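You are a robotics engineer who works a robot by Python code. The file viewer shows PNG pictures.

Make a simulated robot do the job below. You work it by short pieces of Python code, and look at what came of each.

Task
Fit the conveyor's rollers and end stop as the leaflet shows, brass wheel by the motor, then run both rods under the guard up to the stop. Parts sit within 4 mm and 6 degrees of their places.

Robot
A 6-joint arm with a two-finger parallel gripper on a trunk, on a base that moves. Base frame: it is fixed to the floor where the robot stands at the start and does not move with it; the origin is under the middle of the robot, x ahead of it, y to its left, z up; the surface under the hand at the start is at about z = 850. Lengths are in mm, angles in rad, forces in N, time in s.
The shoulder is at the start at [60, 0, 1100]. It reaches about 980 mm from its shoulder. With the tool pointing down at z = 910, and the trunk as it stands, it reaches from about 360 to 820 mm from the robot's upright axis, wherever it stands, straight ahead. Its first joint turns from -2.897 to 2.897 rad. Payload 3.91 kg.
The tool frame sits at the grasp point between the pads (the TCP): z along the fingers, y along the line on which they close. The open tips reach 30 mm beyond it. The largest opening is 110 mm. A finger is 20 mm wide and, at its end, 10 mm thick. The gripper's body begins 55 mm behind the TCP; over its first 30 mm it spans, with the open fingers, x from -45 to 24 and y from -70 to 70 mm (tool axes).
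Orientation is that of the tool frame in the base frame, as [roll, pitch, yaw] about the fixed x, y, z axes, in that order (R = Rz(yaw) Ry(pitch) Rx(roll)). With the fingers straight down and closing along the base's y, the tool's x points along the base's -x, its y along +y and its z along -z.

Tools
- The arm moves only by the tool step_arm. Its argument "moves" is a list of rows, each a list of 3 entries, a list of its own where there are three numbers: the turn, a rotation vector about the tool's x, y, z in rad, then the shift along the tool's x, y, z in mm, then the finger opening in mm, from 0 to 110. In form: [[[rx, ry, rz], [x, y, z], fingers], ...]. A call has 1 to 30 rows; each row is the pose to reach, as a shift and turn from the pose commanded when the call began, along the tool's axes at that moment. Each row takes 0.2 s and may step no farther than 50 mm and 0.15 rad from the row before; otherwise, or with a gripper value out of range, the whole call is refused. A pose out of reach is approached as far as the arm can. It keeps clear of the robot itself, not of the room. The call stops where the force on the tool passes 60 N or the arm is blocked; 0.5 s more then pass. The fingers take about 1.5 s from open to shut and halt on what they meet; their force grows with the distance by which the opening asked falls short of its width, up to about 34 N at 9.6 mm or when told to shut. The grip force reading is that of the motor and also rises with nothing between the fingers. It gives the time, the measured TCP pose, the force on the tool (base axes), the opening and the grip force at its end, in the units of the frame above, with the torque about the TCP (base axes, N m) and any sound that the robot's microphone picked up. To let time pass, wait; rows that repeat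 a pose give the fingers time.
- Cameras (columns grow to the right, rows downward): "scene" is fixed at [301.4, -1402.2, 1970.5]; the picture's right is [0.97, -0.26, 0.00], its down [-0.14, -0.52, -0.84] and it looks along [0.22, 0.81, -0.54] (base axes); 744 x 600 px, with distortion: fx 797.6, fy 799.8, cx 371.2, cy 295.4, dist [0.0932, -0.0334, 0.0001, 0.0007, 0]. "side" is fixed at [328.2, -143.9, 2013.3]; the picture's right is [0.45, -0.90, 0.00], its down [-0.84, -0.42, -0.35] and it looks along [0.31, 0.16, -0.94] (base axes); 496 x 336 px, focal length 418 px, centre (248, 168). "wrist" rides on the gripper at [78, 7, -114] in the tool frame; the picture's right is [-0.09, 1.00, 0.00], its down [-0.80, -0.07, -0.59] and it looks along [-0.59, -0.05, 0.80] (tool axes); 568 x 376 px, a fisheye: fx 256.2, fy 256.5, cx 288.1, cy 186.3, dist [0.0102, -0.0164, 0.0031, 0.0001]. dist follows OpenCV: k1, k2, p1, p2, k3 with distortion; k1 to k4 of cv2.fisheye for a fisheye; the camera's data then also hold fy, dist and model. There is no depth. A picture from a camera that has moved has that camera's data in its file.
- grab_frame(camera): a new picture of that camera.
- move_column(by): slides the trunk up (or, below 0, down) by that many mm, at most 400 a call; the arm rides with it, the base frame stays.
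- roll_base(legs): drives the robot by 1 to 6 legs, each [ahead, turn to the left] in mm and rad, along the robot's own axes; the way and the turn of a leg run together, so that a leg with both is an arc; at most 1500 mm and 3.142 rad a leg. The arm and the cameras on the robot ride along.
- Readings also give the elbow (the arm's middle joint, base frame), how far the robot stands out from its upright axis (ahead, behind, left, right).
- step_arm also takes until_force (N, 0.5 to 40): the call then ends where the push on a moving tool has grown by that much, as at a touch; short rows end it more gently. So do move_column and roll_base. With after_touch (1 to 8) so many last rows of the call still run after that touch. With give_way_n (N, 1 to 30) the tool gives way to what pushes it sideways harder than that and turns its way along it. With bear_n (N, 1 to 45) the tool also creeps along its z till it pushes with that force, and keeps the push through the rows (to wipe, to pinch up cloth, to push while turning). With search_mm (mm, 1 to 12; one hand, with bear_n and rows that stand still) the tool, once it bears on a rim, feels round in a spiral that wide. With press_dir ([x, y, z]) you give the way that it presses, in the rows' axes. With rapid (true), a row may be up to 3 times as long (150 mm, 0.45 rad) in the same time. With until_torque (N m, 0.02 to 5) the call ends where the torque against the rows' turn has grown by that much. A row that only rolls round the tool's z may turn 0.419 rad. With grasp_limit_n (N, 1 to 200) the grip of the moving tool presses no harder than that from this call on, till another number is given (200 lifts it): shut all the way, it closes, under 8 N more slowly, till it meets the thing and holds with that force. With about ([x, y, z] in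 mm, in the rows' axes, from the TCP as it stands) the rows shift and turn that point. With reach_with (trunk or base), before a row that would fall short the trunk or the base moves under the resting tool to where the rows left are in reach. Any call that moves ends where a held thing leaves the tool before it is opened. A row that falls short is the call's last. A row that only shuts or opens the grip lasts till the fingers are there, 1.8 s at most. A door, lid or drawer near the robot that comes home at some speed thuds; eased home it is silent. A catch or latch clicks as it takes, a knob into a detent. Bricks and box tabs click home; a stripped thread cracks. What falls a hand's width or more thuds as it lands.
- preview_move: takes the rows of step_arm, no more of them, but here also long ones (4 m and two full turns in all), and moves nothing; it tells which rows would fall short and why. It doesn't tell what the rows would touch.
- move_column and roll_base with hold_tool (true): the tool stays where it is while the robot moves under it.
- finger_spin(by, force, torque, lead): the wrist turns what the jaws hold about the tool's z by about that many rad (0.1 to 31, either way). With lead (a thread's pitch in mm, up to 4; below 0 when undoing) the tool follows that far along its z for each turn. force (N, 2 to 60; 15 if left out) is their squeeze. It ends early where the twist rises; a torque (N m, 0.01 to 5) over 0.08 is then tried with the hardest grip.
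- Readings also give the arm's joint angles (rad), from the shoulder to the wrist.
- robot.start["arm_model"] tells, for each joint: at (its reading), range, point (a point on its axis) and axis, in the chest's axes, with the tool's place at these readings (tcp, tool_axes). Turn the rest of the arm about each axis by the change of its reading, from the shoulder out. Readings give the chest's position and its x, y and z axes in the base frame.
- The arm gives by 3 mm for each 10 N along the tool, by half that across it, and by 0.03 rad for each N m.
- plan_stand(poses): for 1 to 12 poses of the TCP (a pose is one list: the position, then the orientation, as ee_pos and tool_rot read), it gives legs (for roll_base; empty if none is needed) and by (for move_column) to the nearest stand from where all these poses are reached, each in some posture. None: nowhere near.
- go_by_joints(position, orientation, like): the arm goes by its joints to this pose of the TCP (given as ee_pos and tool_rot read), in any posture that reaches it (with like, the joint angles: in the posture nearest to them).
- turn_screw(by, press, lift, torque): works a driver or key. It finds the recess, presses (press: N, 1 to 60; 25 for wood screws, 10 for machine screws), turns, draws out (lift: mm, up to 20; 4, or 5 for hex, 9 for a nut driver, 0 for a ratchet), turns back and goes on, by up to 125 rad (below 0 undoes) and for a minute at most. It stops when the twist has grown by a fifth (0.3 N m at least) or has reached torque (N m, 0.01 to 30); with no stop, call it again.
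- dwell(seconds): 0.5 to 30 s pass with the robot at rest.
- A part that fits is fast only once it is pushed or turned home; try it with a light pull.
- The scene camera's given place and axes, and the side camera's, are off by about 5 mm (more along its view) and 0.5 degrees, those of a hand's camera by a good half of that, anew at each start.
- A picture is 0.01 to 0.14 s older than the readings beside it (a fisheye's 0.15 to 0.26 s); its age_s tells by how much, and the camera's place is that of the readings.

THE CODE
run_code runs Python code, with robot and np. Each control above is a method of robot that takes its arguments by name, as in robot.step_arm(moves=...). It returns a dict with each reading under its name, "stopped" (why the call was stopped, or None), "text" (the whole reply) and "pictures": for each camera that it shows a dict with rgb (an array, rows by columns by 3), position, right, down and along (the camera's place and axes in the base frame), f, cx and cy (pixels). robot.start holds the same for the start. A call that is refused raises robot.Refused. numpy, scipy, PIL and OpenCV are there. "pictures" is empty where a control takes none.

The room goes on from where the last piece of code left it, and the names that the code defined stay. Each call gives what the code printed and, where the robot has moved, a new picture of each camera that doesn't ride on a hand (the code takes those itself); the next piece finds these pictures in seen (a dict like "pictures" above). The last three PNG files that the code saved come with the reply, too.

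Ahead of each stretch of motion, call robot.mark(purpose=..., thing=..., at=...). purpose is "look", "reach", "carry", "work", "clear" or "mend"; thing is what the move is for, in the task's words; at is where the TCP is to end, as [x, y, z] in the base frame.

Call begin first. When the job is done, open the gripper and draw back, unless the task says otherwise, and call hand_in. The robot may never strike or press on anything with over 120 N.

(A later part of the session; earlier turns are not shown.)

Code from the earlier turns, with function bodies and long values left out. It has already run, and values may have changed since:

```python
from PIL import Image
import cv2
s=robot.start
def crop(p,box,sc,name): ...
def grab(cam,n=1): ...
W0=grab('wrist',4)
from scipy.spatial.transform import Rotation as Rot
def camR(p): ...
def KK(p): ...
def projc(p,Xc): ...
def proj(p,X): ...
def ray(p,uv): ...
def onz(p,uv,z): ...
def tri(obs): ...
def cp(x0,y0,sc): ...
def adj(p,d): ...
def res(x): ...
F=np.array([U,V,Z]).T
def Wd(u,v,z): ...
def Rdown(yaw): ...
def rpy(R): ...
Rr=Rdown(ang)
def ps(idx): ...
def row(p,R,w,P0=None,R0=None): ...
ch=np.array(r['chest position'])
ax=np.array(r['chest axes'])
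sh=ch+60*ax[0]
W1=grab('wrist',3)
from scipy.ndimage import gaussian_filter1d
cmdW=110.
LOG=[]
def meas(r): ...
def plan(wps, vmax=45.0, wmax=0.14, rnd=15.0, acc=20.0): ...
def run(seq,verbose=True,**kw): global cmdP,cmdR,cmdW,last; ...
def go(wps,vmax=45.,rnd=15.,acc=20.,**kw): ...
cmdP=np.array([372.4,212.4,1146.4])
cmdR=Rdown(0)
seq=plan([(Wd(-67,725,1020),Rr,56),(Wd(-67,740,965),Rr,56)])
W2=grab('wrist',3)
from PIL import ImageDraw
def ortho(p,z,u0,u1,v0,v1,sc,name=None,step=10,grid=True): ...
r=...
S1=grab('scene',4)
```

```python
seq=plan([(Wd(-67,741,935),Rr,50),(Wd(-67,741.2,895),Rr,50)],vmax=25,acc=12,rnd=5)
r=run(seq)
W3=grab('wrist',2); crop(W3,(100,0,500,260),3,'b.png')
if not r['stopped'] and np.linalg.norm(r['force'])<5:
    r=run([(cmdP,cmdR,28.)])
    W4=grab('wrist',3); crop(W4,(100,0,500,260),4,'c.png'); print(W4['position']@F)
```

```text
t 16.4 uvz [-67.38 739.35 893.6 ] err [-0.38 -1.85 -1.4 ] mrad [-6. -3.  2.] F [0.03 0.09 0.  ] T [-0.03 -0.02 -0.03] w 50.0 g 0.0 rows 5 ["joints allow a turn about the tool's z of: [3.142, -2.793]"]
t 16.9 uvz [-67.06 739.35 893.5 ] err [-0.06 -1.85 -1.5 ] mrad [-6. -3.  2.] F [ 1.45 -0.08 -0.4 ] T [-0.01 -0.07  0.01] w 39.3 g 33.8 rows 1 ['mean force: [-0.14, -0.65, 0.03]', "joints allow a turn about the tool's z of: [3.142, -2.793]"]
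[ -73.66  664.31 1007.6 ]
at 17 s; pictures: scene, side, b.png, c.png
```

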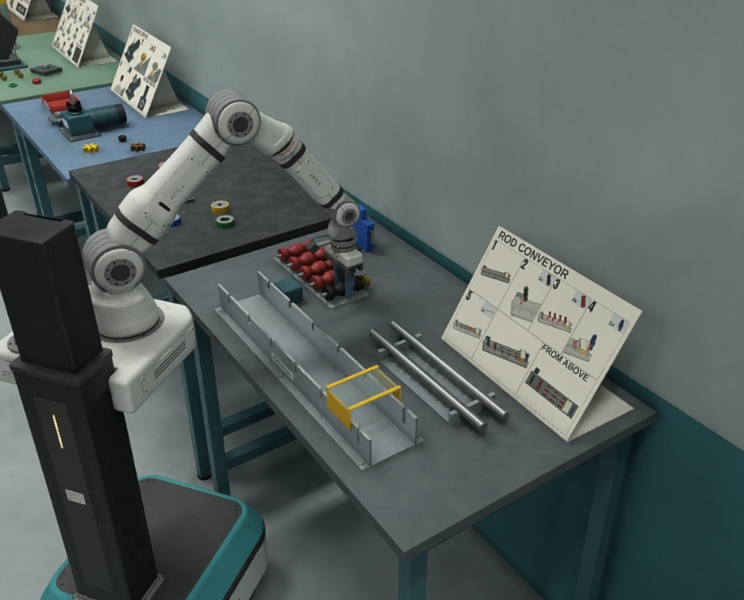

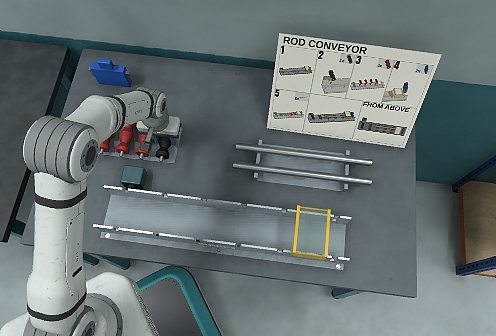

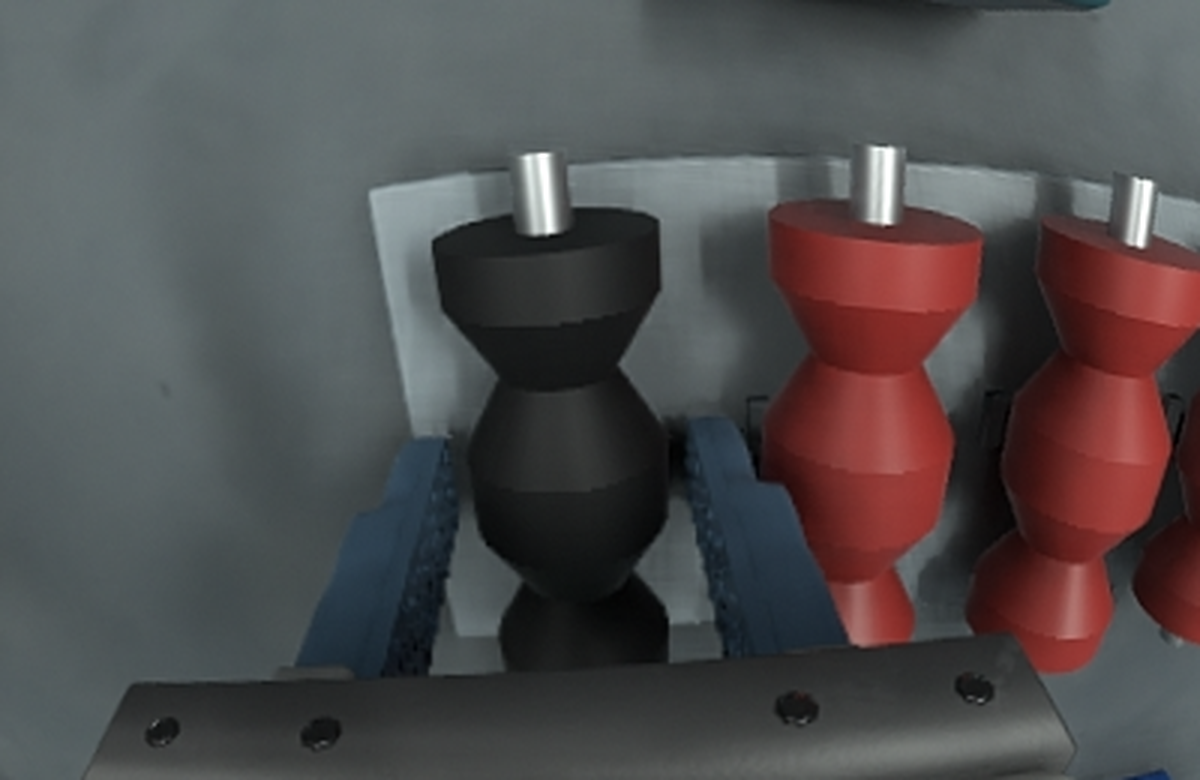

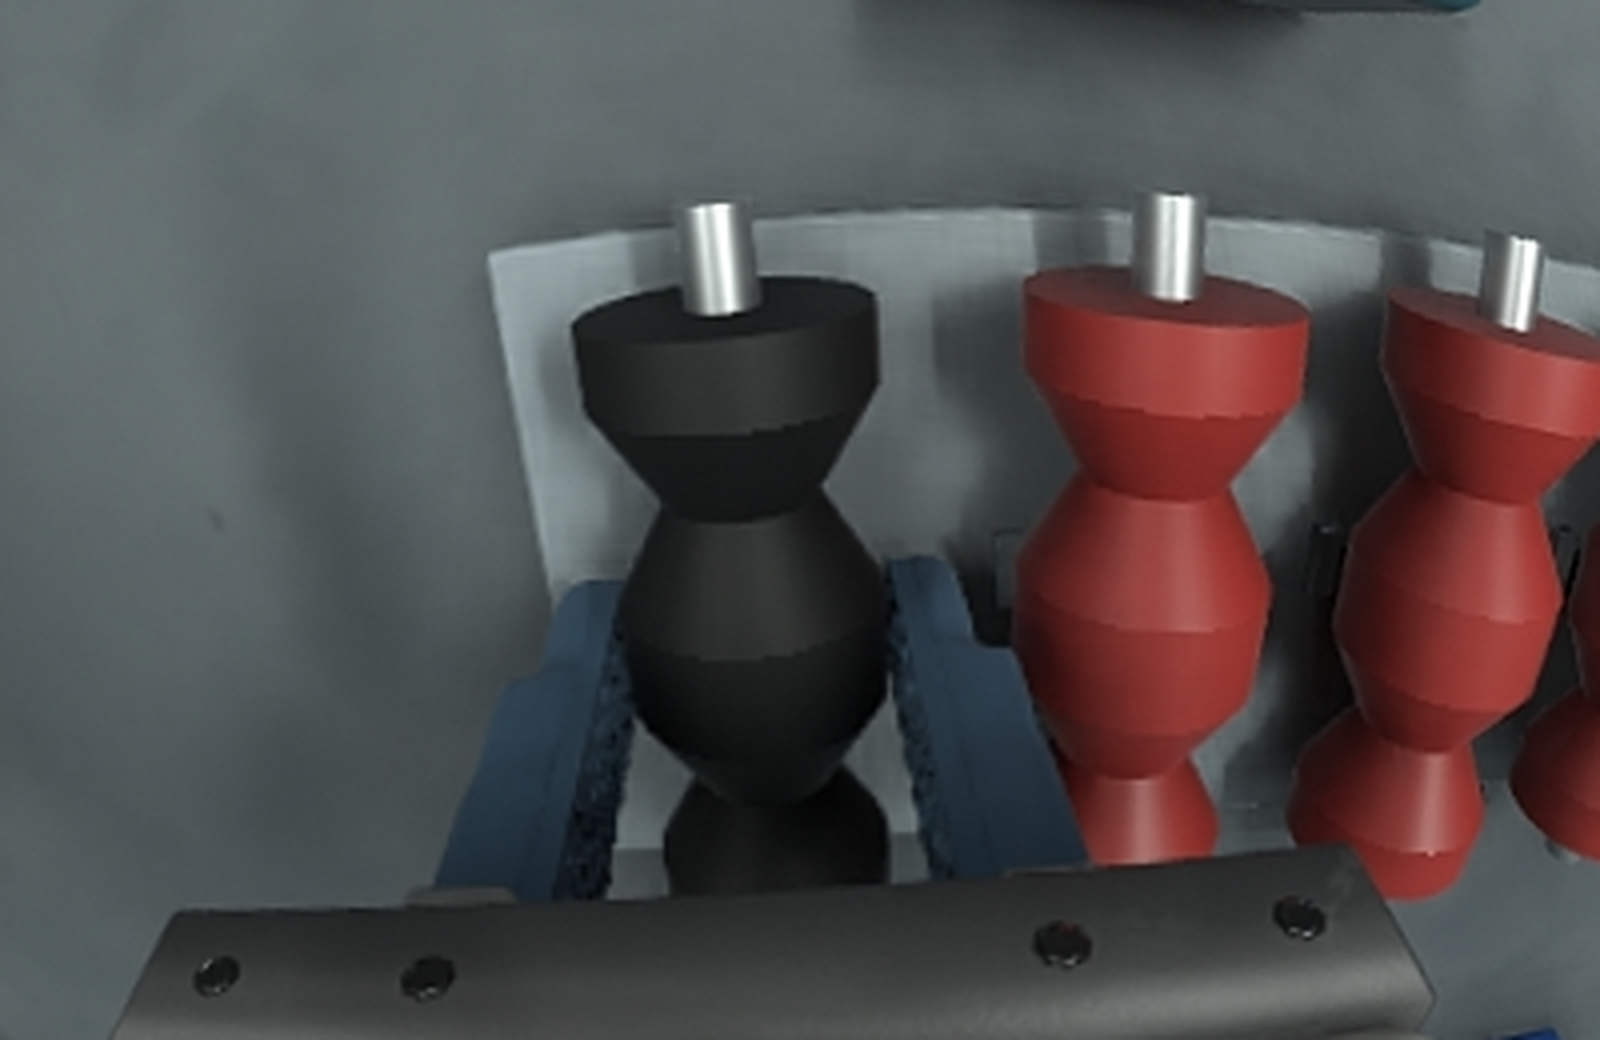

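```python
robot.mark(purpose='carry',thing='black roller with the brass wheel',at=Wd(-135,511,925).tolist())
r=go([(Wd(-67,741.2,982),Rr,28),(Wd(-129,531,982),Rr,28),(Wd(-135,511,967),Rr,28)],vmax=40,acc=15,rnd=18)
W5=grab('wrist',3); crop(W5,(100,0,500,260),4,'c.png'); print(W5['position']@F)
S2=grab('scene',4); crop(S2,(200,220,330,340),9,'a.png')
ortho(W5,920,-205,105,425,600,5,'b.png')
```

```text
t 19.6 uvz [-134.89  509.3   967.  ] err [ 0.11 -1.7   0.  ] mrad [-6. -3.  2.] F [ 0.06 -0.44 -2.4 ] T [-0.01  0.01  0.05] w 39.2 g 33.5 rows 11 ["joints allow a turn about the tool's z of: [2.967, -2.967]"]
[-141.15  433.4  1079.7 ]
at 20 s; pictures: scene, side, c.png, a.png, b.png
```

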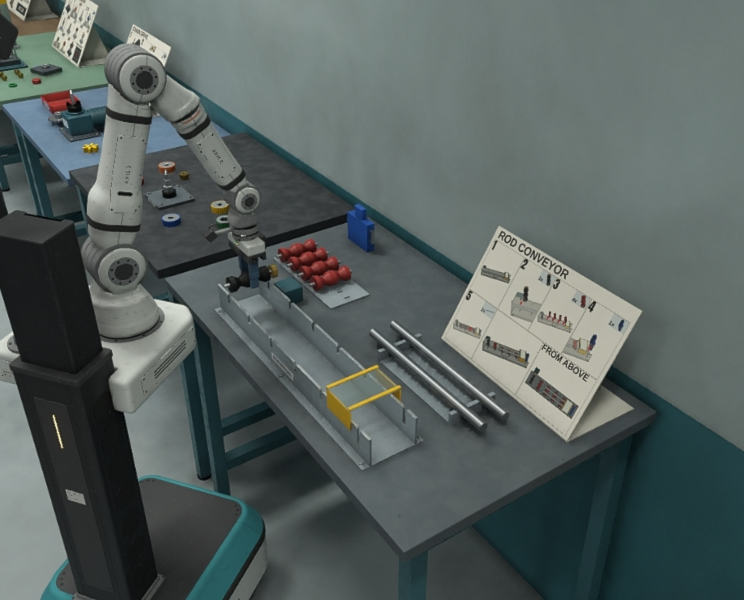

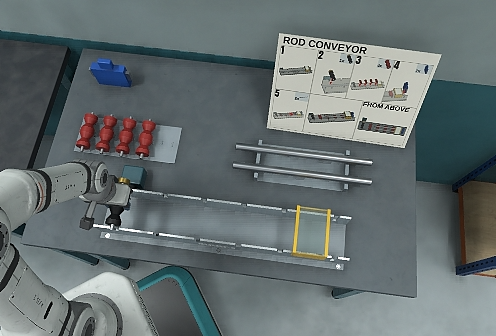

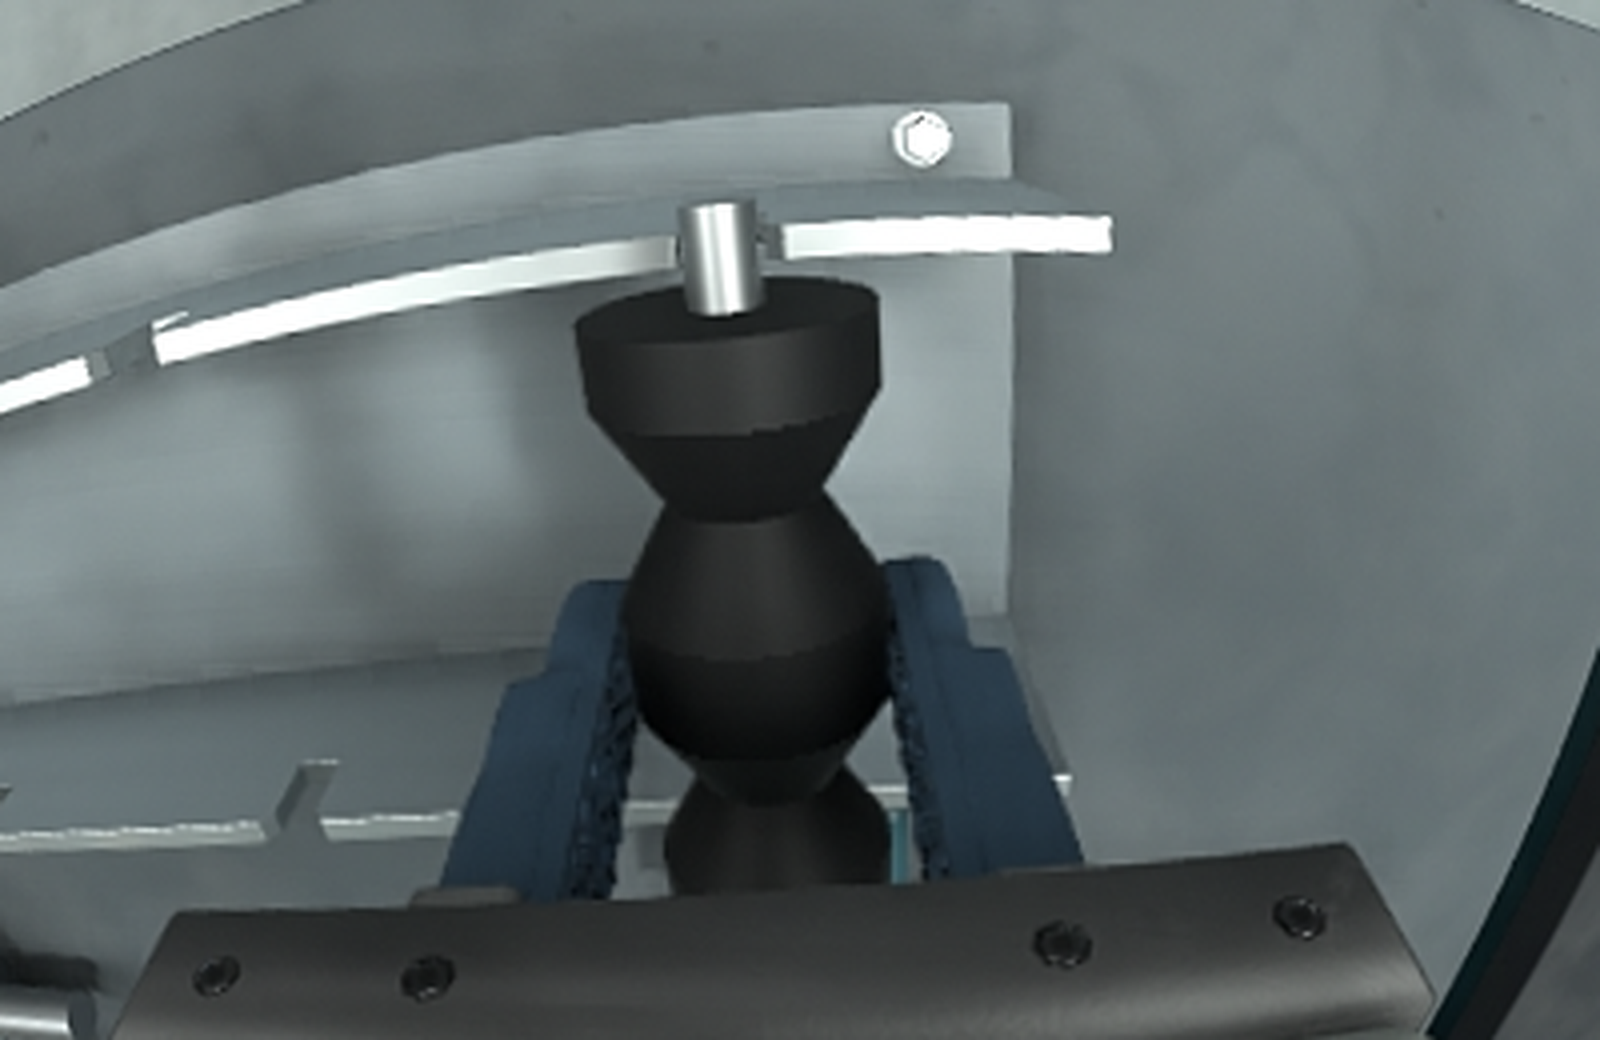

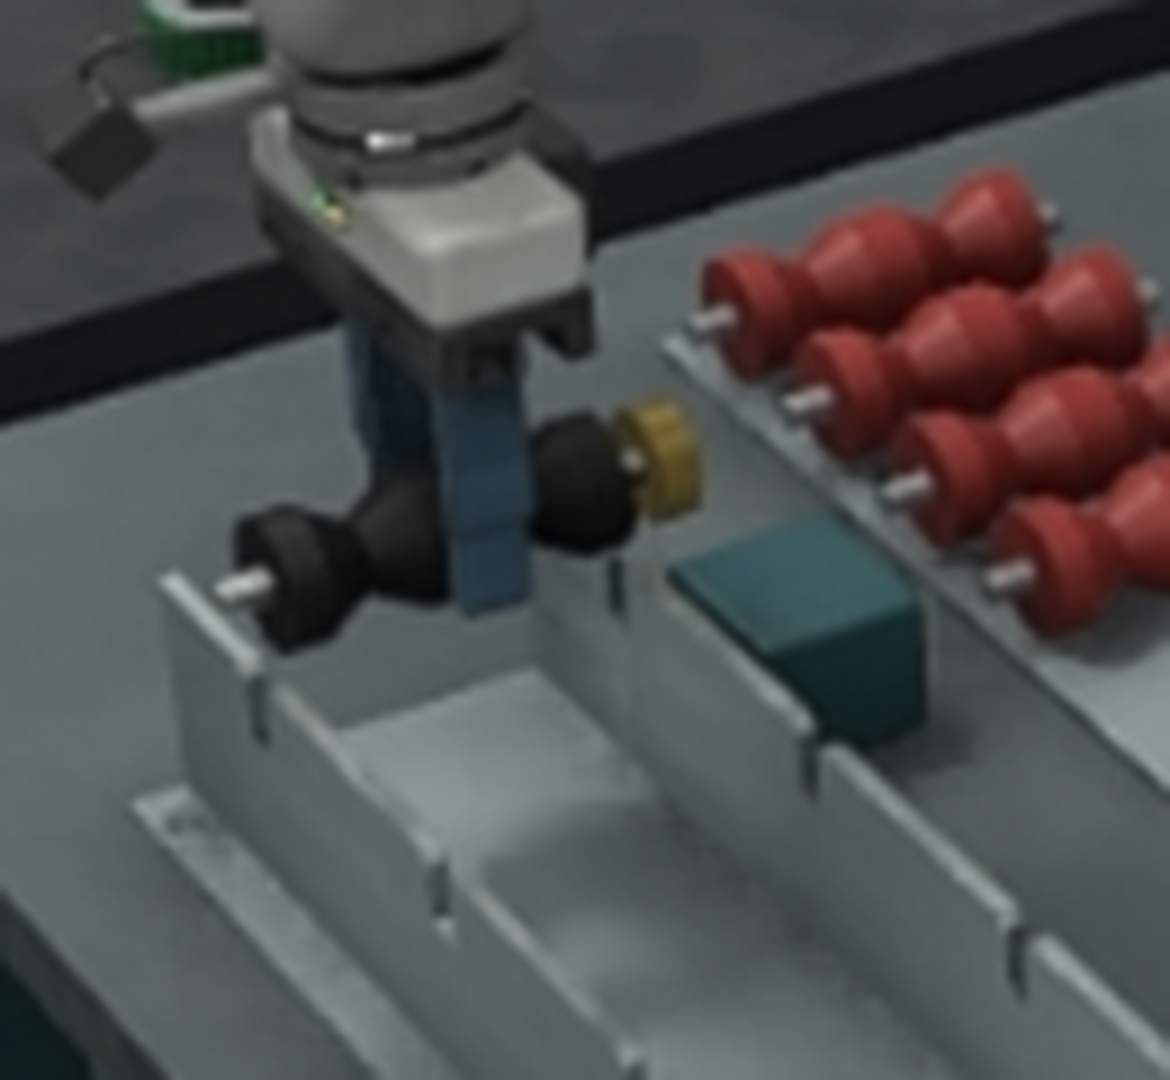

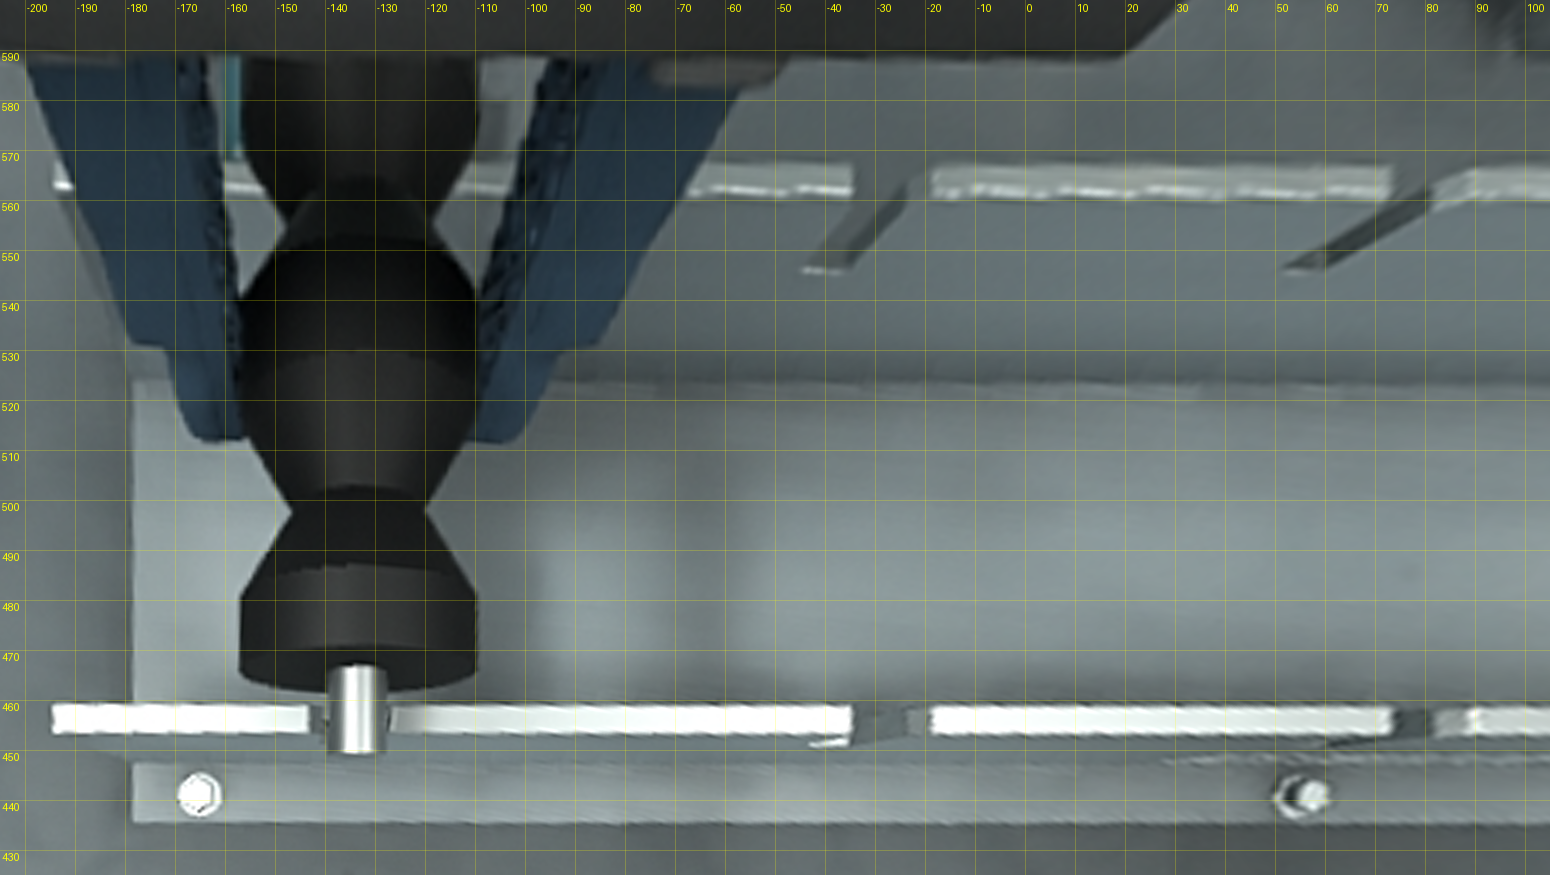

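```python
seq=[(Wd(-135.2,511.7,z),Rr,28.) for z in (962,950,938,926,920)]
r=run(seq,until_force=8)
W6=grab('wrist',3); crop(W6,(100,0,500,260),4,'c.png'); print(W6['position']@F)
S3=grab('scene',4); crop(S3,(200,220,330,340),9,'a.png')
```

```text
STOPPED clock: 22.2
ee_pos: [438.6, 294.3, 923.1]
tool_rot: [-3.14, -0.006, -2.809]
force: [0.1, -0.8, -0.8]
ft_torque: [0.01, -0.07, 0.03]
width: 39.2
grasp_force: 33.8
joint angles: [0.623, 0.319, 0.0, 2.508, -0.003, 0.321, 0.007]
elbow: [294.7, 245.0, 1467.3]
joints allow a turn about the tool's z of: [2.967, -2.967]
trunk travel left (down, up): [-526.0, 84.0]
robot x, y, heading: [112.1, 143.3, 0.957]
stands out: [372.0, 260.0, 263.0, 263.0]
chest position: [109.7, 143.0, 1099.6]
chest axes: [[0.5754, 0.8179, -0.0001], [-0.8179, 0.5754, 0.0001], [0.0001, 0.0001, 1.0]]
stopped in row 5: the force on the tool changed by as much as was asked; the commanded pose now lies on the row's line, as far along as the tool got
t 22.2 uvz [-135.41  510.54  923.1 ] err [0. 0. 0.] mrad [0. 0. 0.] F [ 0.79 -0.17 -0.8 ] T [ 0.07 -0.01  0.03] w 39.2 g 33.8 rows 5 ["joints allow a turn about the tool's z of: [2.967, -2.967]", "stopped in row 5: the force on the tool changed by as much as was asked; the commanded pose now lies on the row's line, as far along as the tool got"]
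[-141.3   433.87 1038.3 ]
at 22 s; pictures: scene, side, c.png, a.png
```

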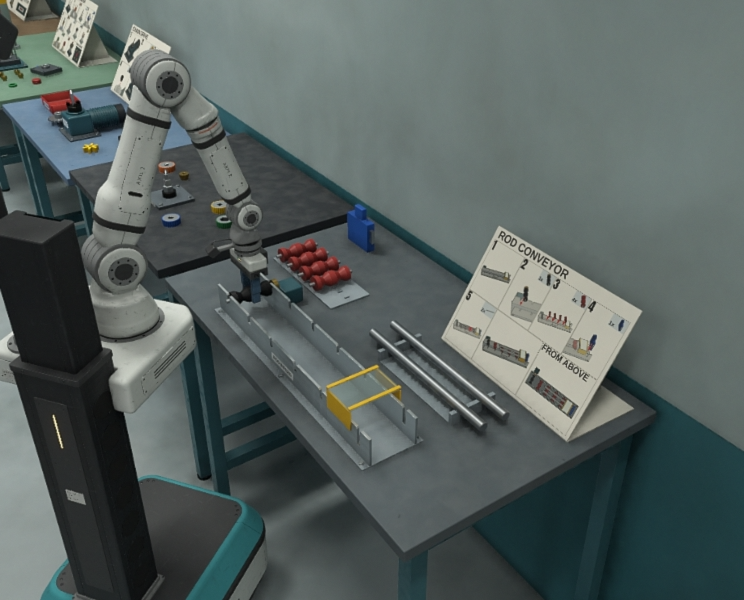

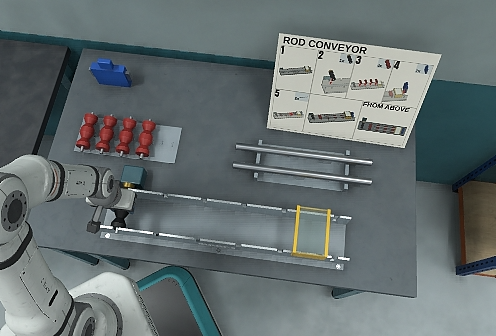

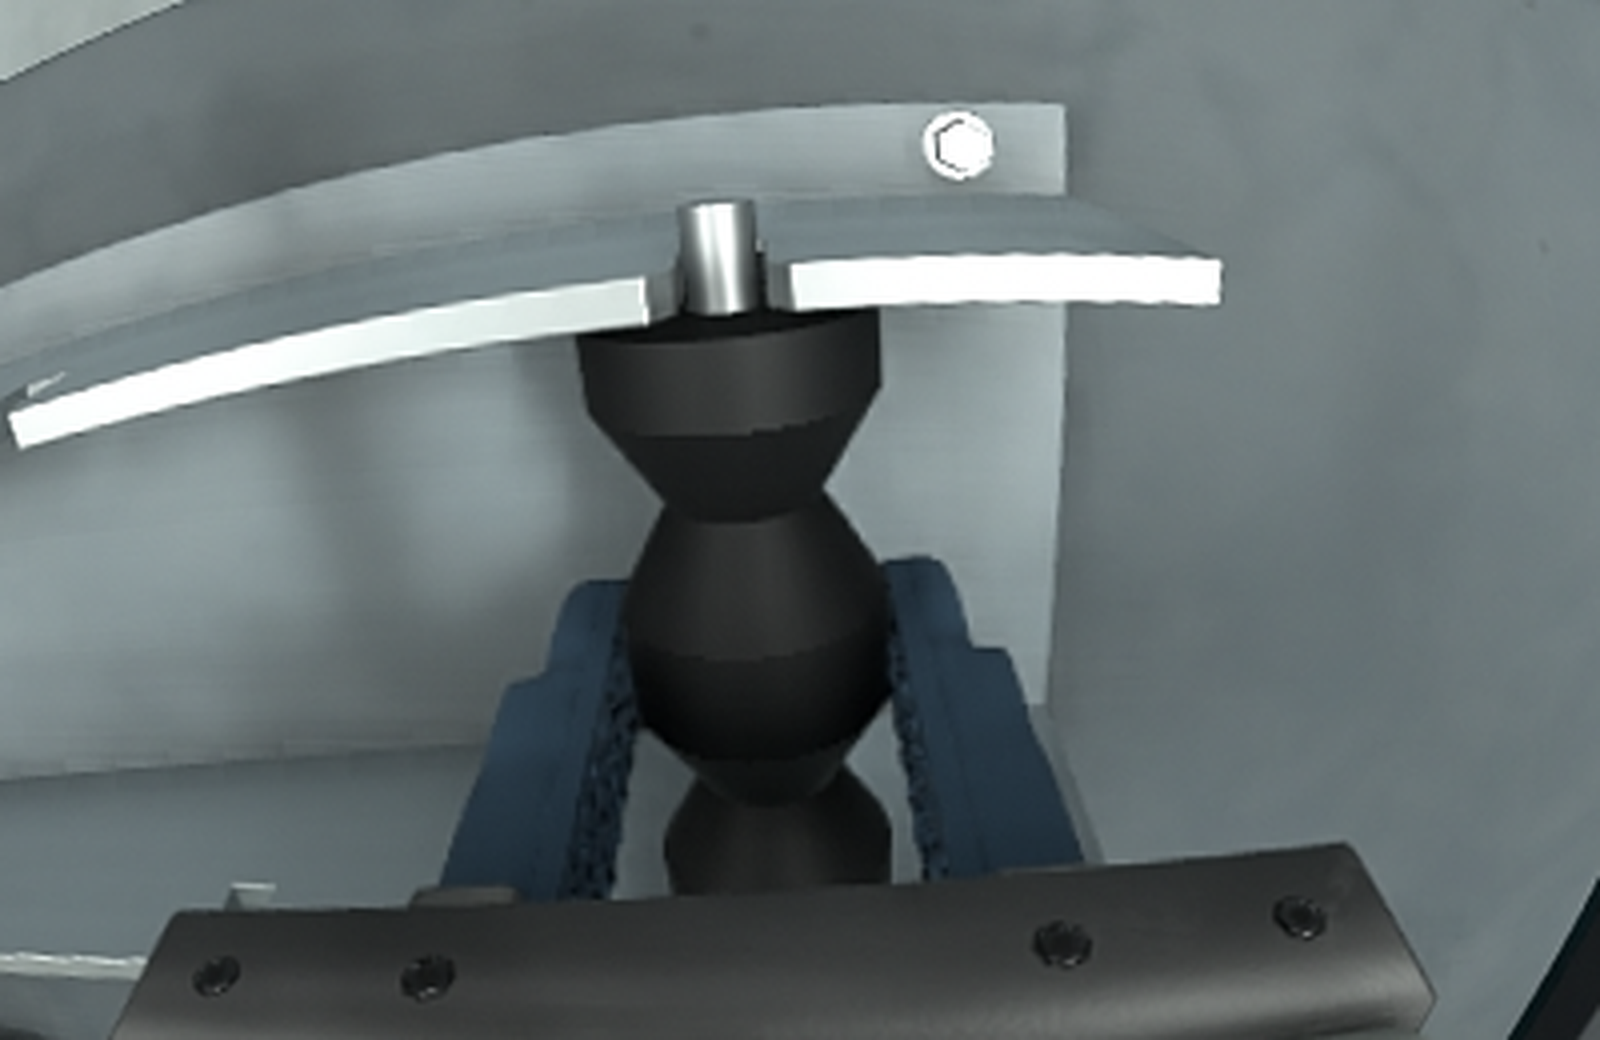

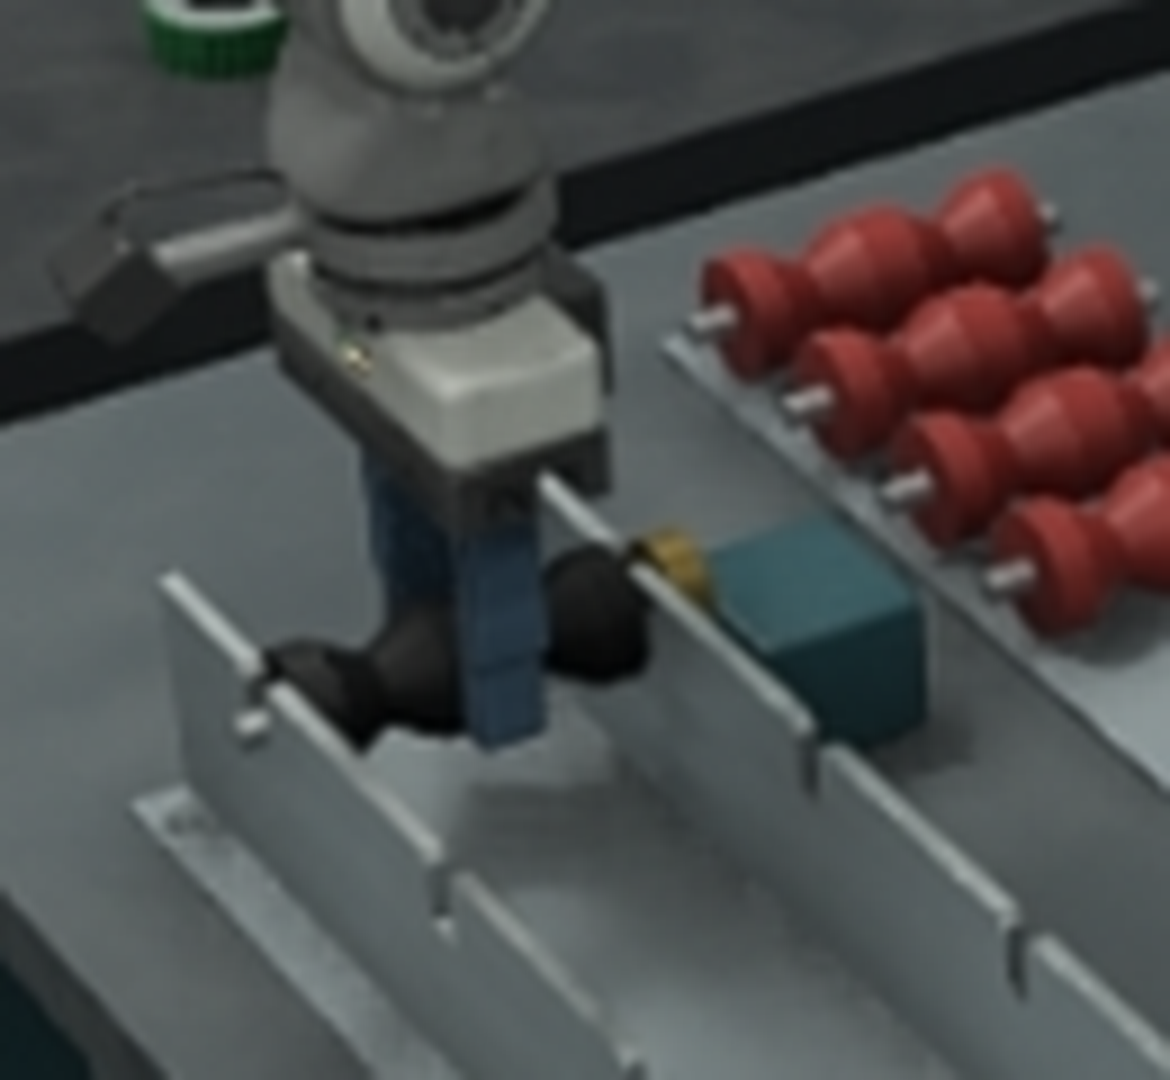

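```python
cmdP=Wd(-135.2,511.7,924.0); cmdR=Rr
def run(seq,verbose=True,**kw):
    global cmdP,cmdR,cmdW,last
    import re
    P0=cmdP.copy()
    r=robot.step_arm(moves=[row(*a) for a in seq],**kw); last=r
    p,R=meas(r)
    if r['stopped']:
        m=re.search(r'in row (\d+)',r['text']); k=int(m.group(1))-1 if m else len(seq)-1
        if "lies on the row's line" in r['text']:
            a=P0 if k==0 else seq[k-1][0]; b=seq[k][0]; d=(b-a)/(np.linalg.norm(b-a)+1e-9)
            cmdP=a+d*((p-BIAS-a)@d); cmdR=seq[k][1]
        else: cmdP,cmdR=p-BIAS,R; print(r['text'])
        cmdW=seq[k][2]
    else: cmdP,cmdR,cmdW=np.array(seq[-1][0]),seq[-1][1],seq[-1][2]
    e=(p-cmdP)@F; er=Rot.from_matrix(R@cmdR.T).as_rotvec()@F
    LOG.append((cmdP.copy(),cmdR.copy(),r))
    known=('clock','ee_pos','tool_rot','force','ft_torque','width','grasp_force','joint','elbow','trunk travel','robot x','stands out','chest')
    extra=[l for l in r['text'].split('\n') if not l.startswith(known)]
    if verbose: print('t',r['clock'],'uvz',p@F,'err',e,'mrad',(er*1000).round(0),'F',np.array(r['force'])@F,'T',np.array(r['ft_torque'])@F,'w',r['width'],'g',r['grasp_force'],'rows',len(seq),extra)
    return r
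BIAS=Wd(0,-1.2,-0.6)
robot.mark(purpose='clear',thing='black roller with the brass wheel',at=cmdP.tolist())
r=run([(cmdP,cmdR,50.)])
W7=grab('wrist',2); crop(W7,(100,0,500,260),3,'a.png')
robot.mark(purpose='reach',thing='first red roller',at=Wd(-127,741,894).tolist())
c=cmdP@F
r=go([(Wd(c[0],c[1],982),Rr,50),(Wd(-126.8,741.2,965),Rr,50),(Wd(-126.8,741.2,895),Rr,50)],vmax=38,acc=11,rnd=12)
W8=grab('wrist',2); crop(W8,(100,0,500,260),3,'b.png'); print(W8['position']@F)
S3=grab('scene',4); crop(S3,(200,220,380,340),7,'c.png')
```

```text
t 23.0 uvz [-135.51  510.57  922.9 ] err [-0.31 -1.13 -1.1 ] mrad [-5.  0. -1.] F [ 0.03 -0.22  0.1 ] T [-0.04 -0.02  0.01] w 50.1 g 0.1 rows 1 ['mean force: [-0.25, 0.3, -0.28]']
t 26.1 uvz [-127.27  739.57  893.4 ] err [-0.47 -1.63 -1.6 ] mrad [-8. -1. -1.] F [-0.22 -0.35  0.1 ] T [-0.02 -0.   -0.03] w 50.1 g 0.1 rows 13 []
[-132.7   662.12 1007.9 ]
at 26 s; pictures: scene, side, a.png, b.png, c.png
```

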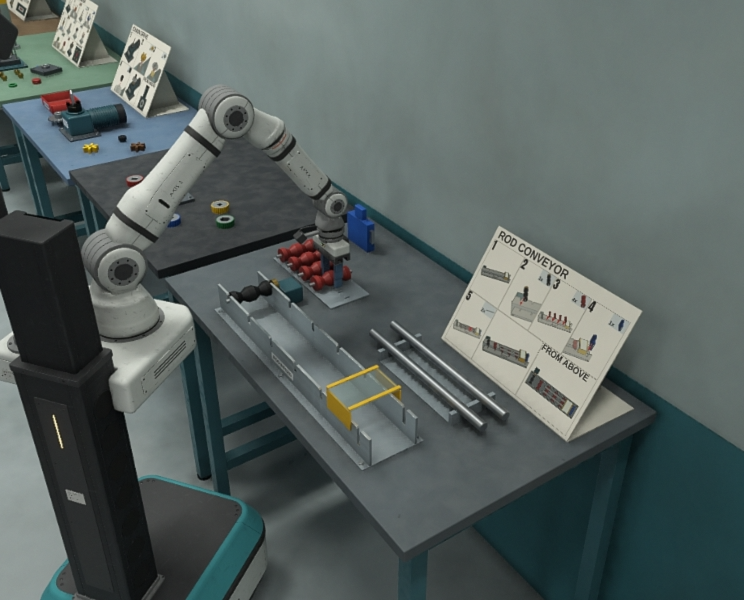

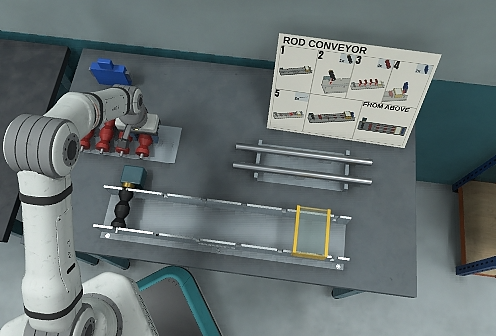

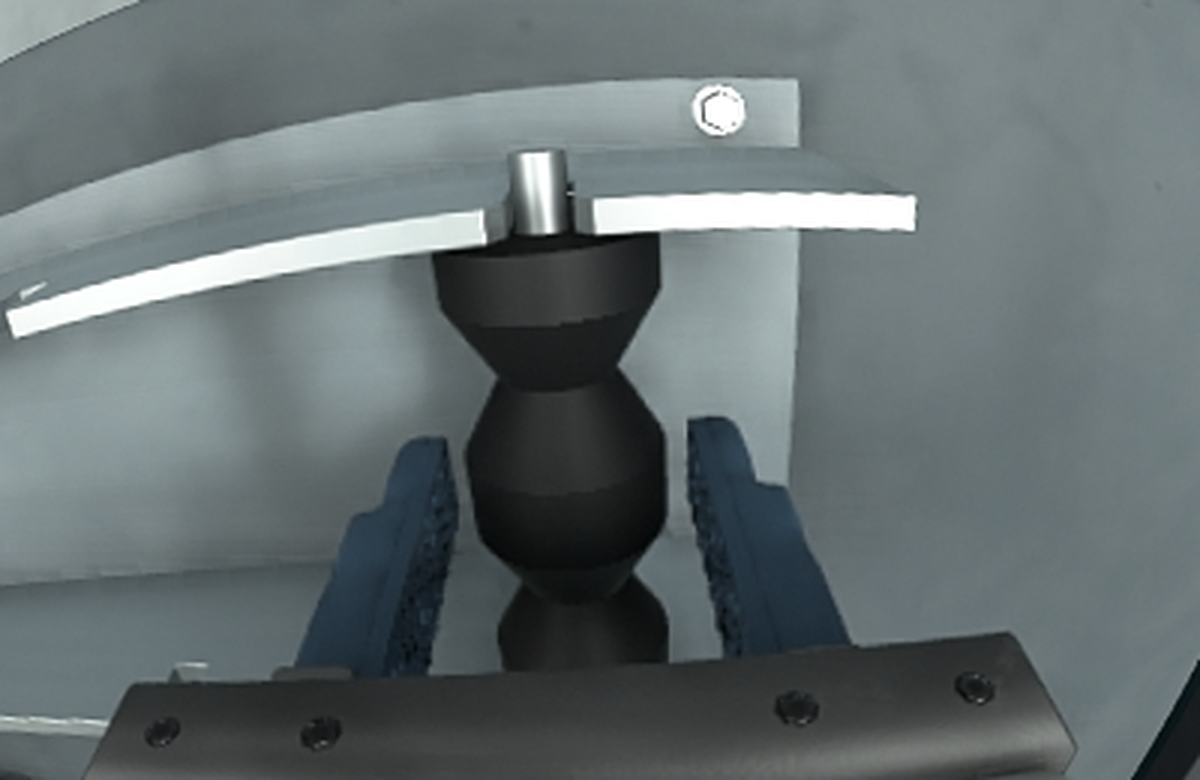

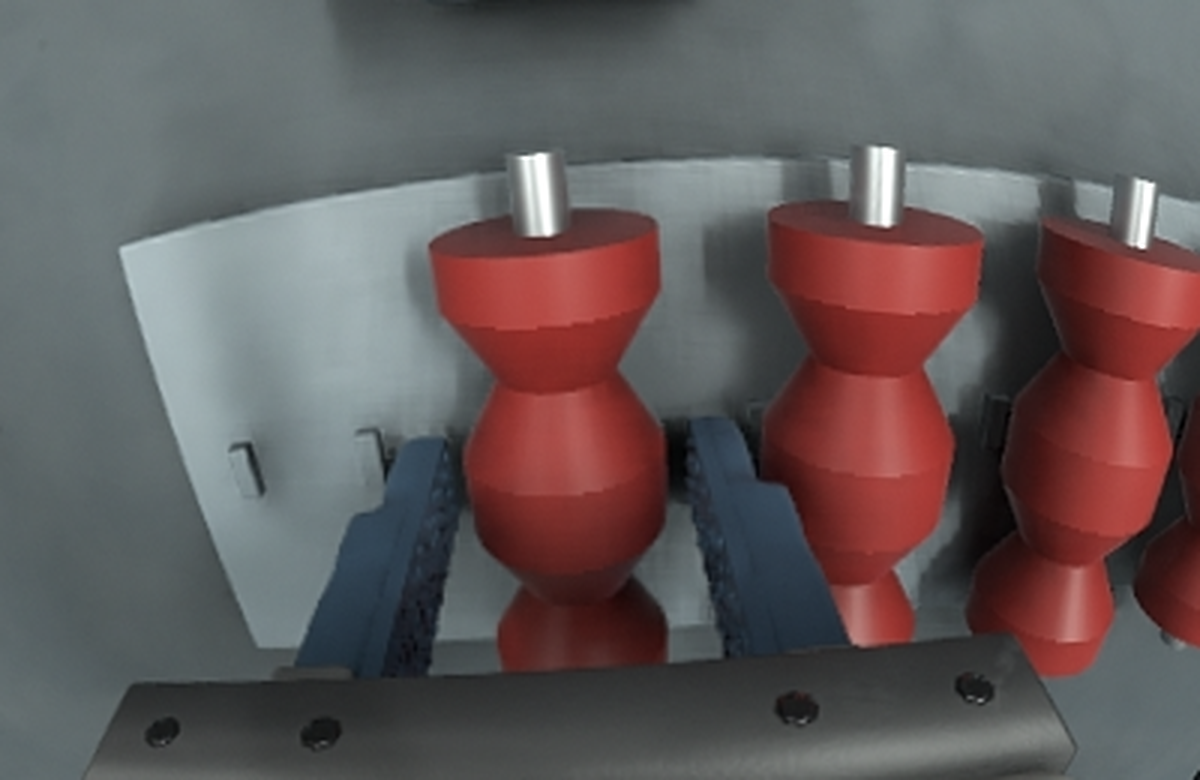

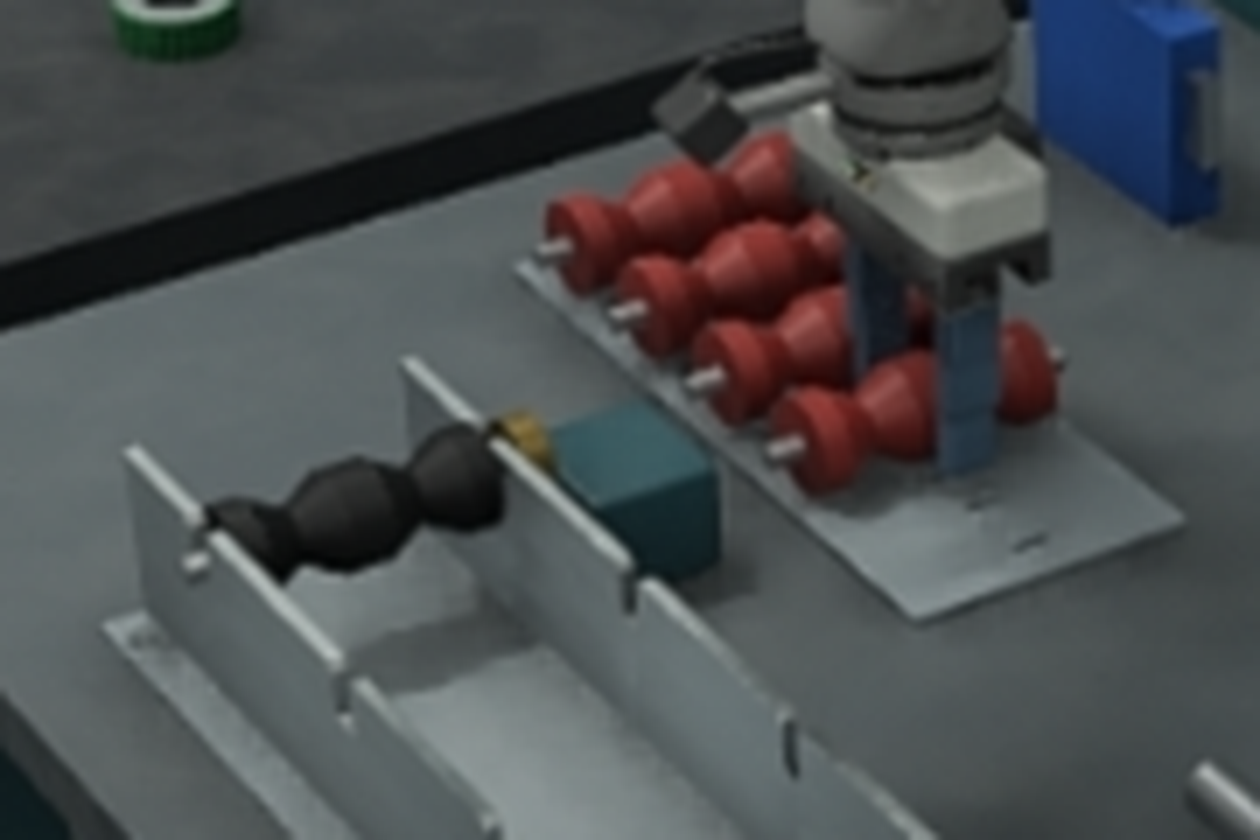

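```python
def check(p,u,name):
    # left: wall-top plane; right: roller-axis plane, same window
    zc=p['position'][2]
    a=ortho(p,zc-161.4+(967-(cmdP@F)[2]),u-35,u+35,440,490,11,step=5); b=ortho(p,zc-132,u-35,u+35,440,490,11,step=5)
    im=Image.new('RGB',(a.width*2,a.height)); im.paste(a,(0,0)); im.paste(b,(a.width,0)); im.save(name)
def carry(u,name,v=511.5):
    r=run([(cmdP,cmdR,28.)]); assert 37<r['width']<41
    robot.mark(purpose='carry',thing=name,at=Wd(u,v,923).tolist())
    c=cmdP@F; d=np.array([c[0]-u,c[1]-v]); d=d/np.linalg.norm(d)*20
    r=go([(Wd(c[0],c[1],982),Rr,28),(Wd(u+d[0],v+d[1],982),Rr,28),(Wd(u,v,967),Rr,28)],vmax=44,acc=15,rnd=18)
    return grab('wrist',3)
W9=carry(-25.8,'first red roller')
check(W5,-135,'a.png'); check(W9,-25.8,'b.png'); ortho(W9,W9['position'][2]-161.4,-160,220,425,600,4,'c.png')
```

```text
t 26.9 uvz [-127.11  739.73  892.9 ] err [-0.31 -1.47 -2.1 ] mrad [-6. -2.  1.] F [ 0.38  0.19 -0.5 ] T [ 0.02  0.03 -0.02] w 39.2 g 33.9 rows 1 ['mean force: [0.31, -0.39, 0.0]']
t 29.5 uvz [-25.35 511.65 965.8 ] err [ 0.45  0.15 -1.2 ] mrad [-6. -2.  1.] F [ 0.39  0.82 -1.1 ] T [ 0.06 -0.01 -0.02] w 39.2 g 33.6 rows 11 []
at 30 s; pictures: scene, side, a.png, b.png, c.png
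```

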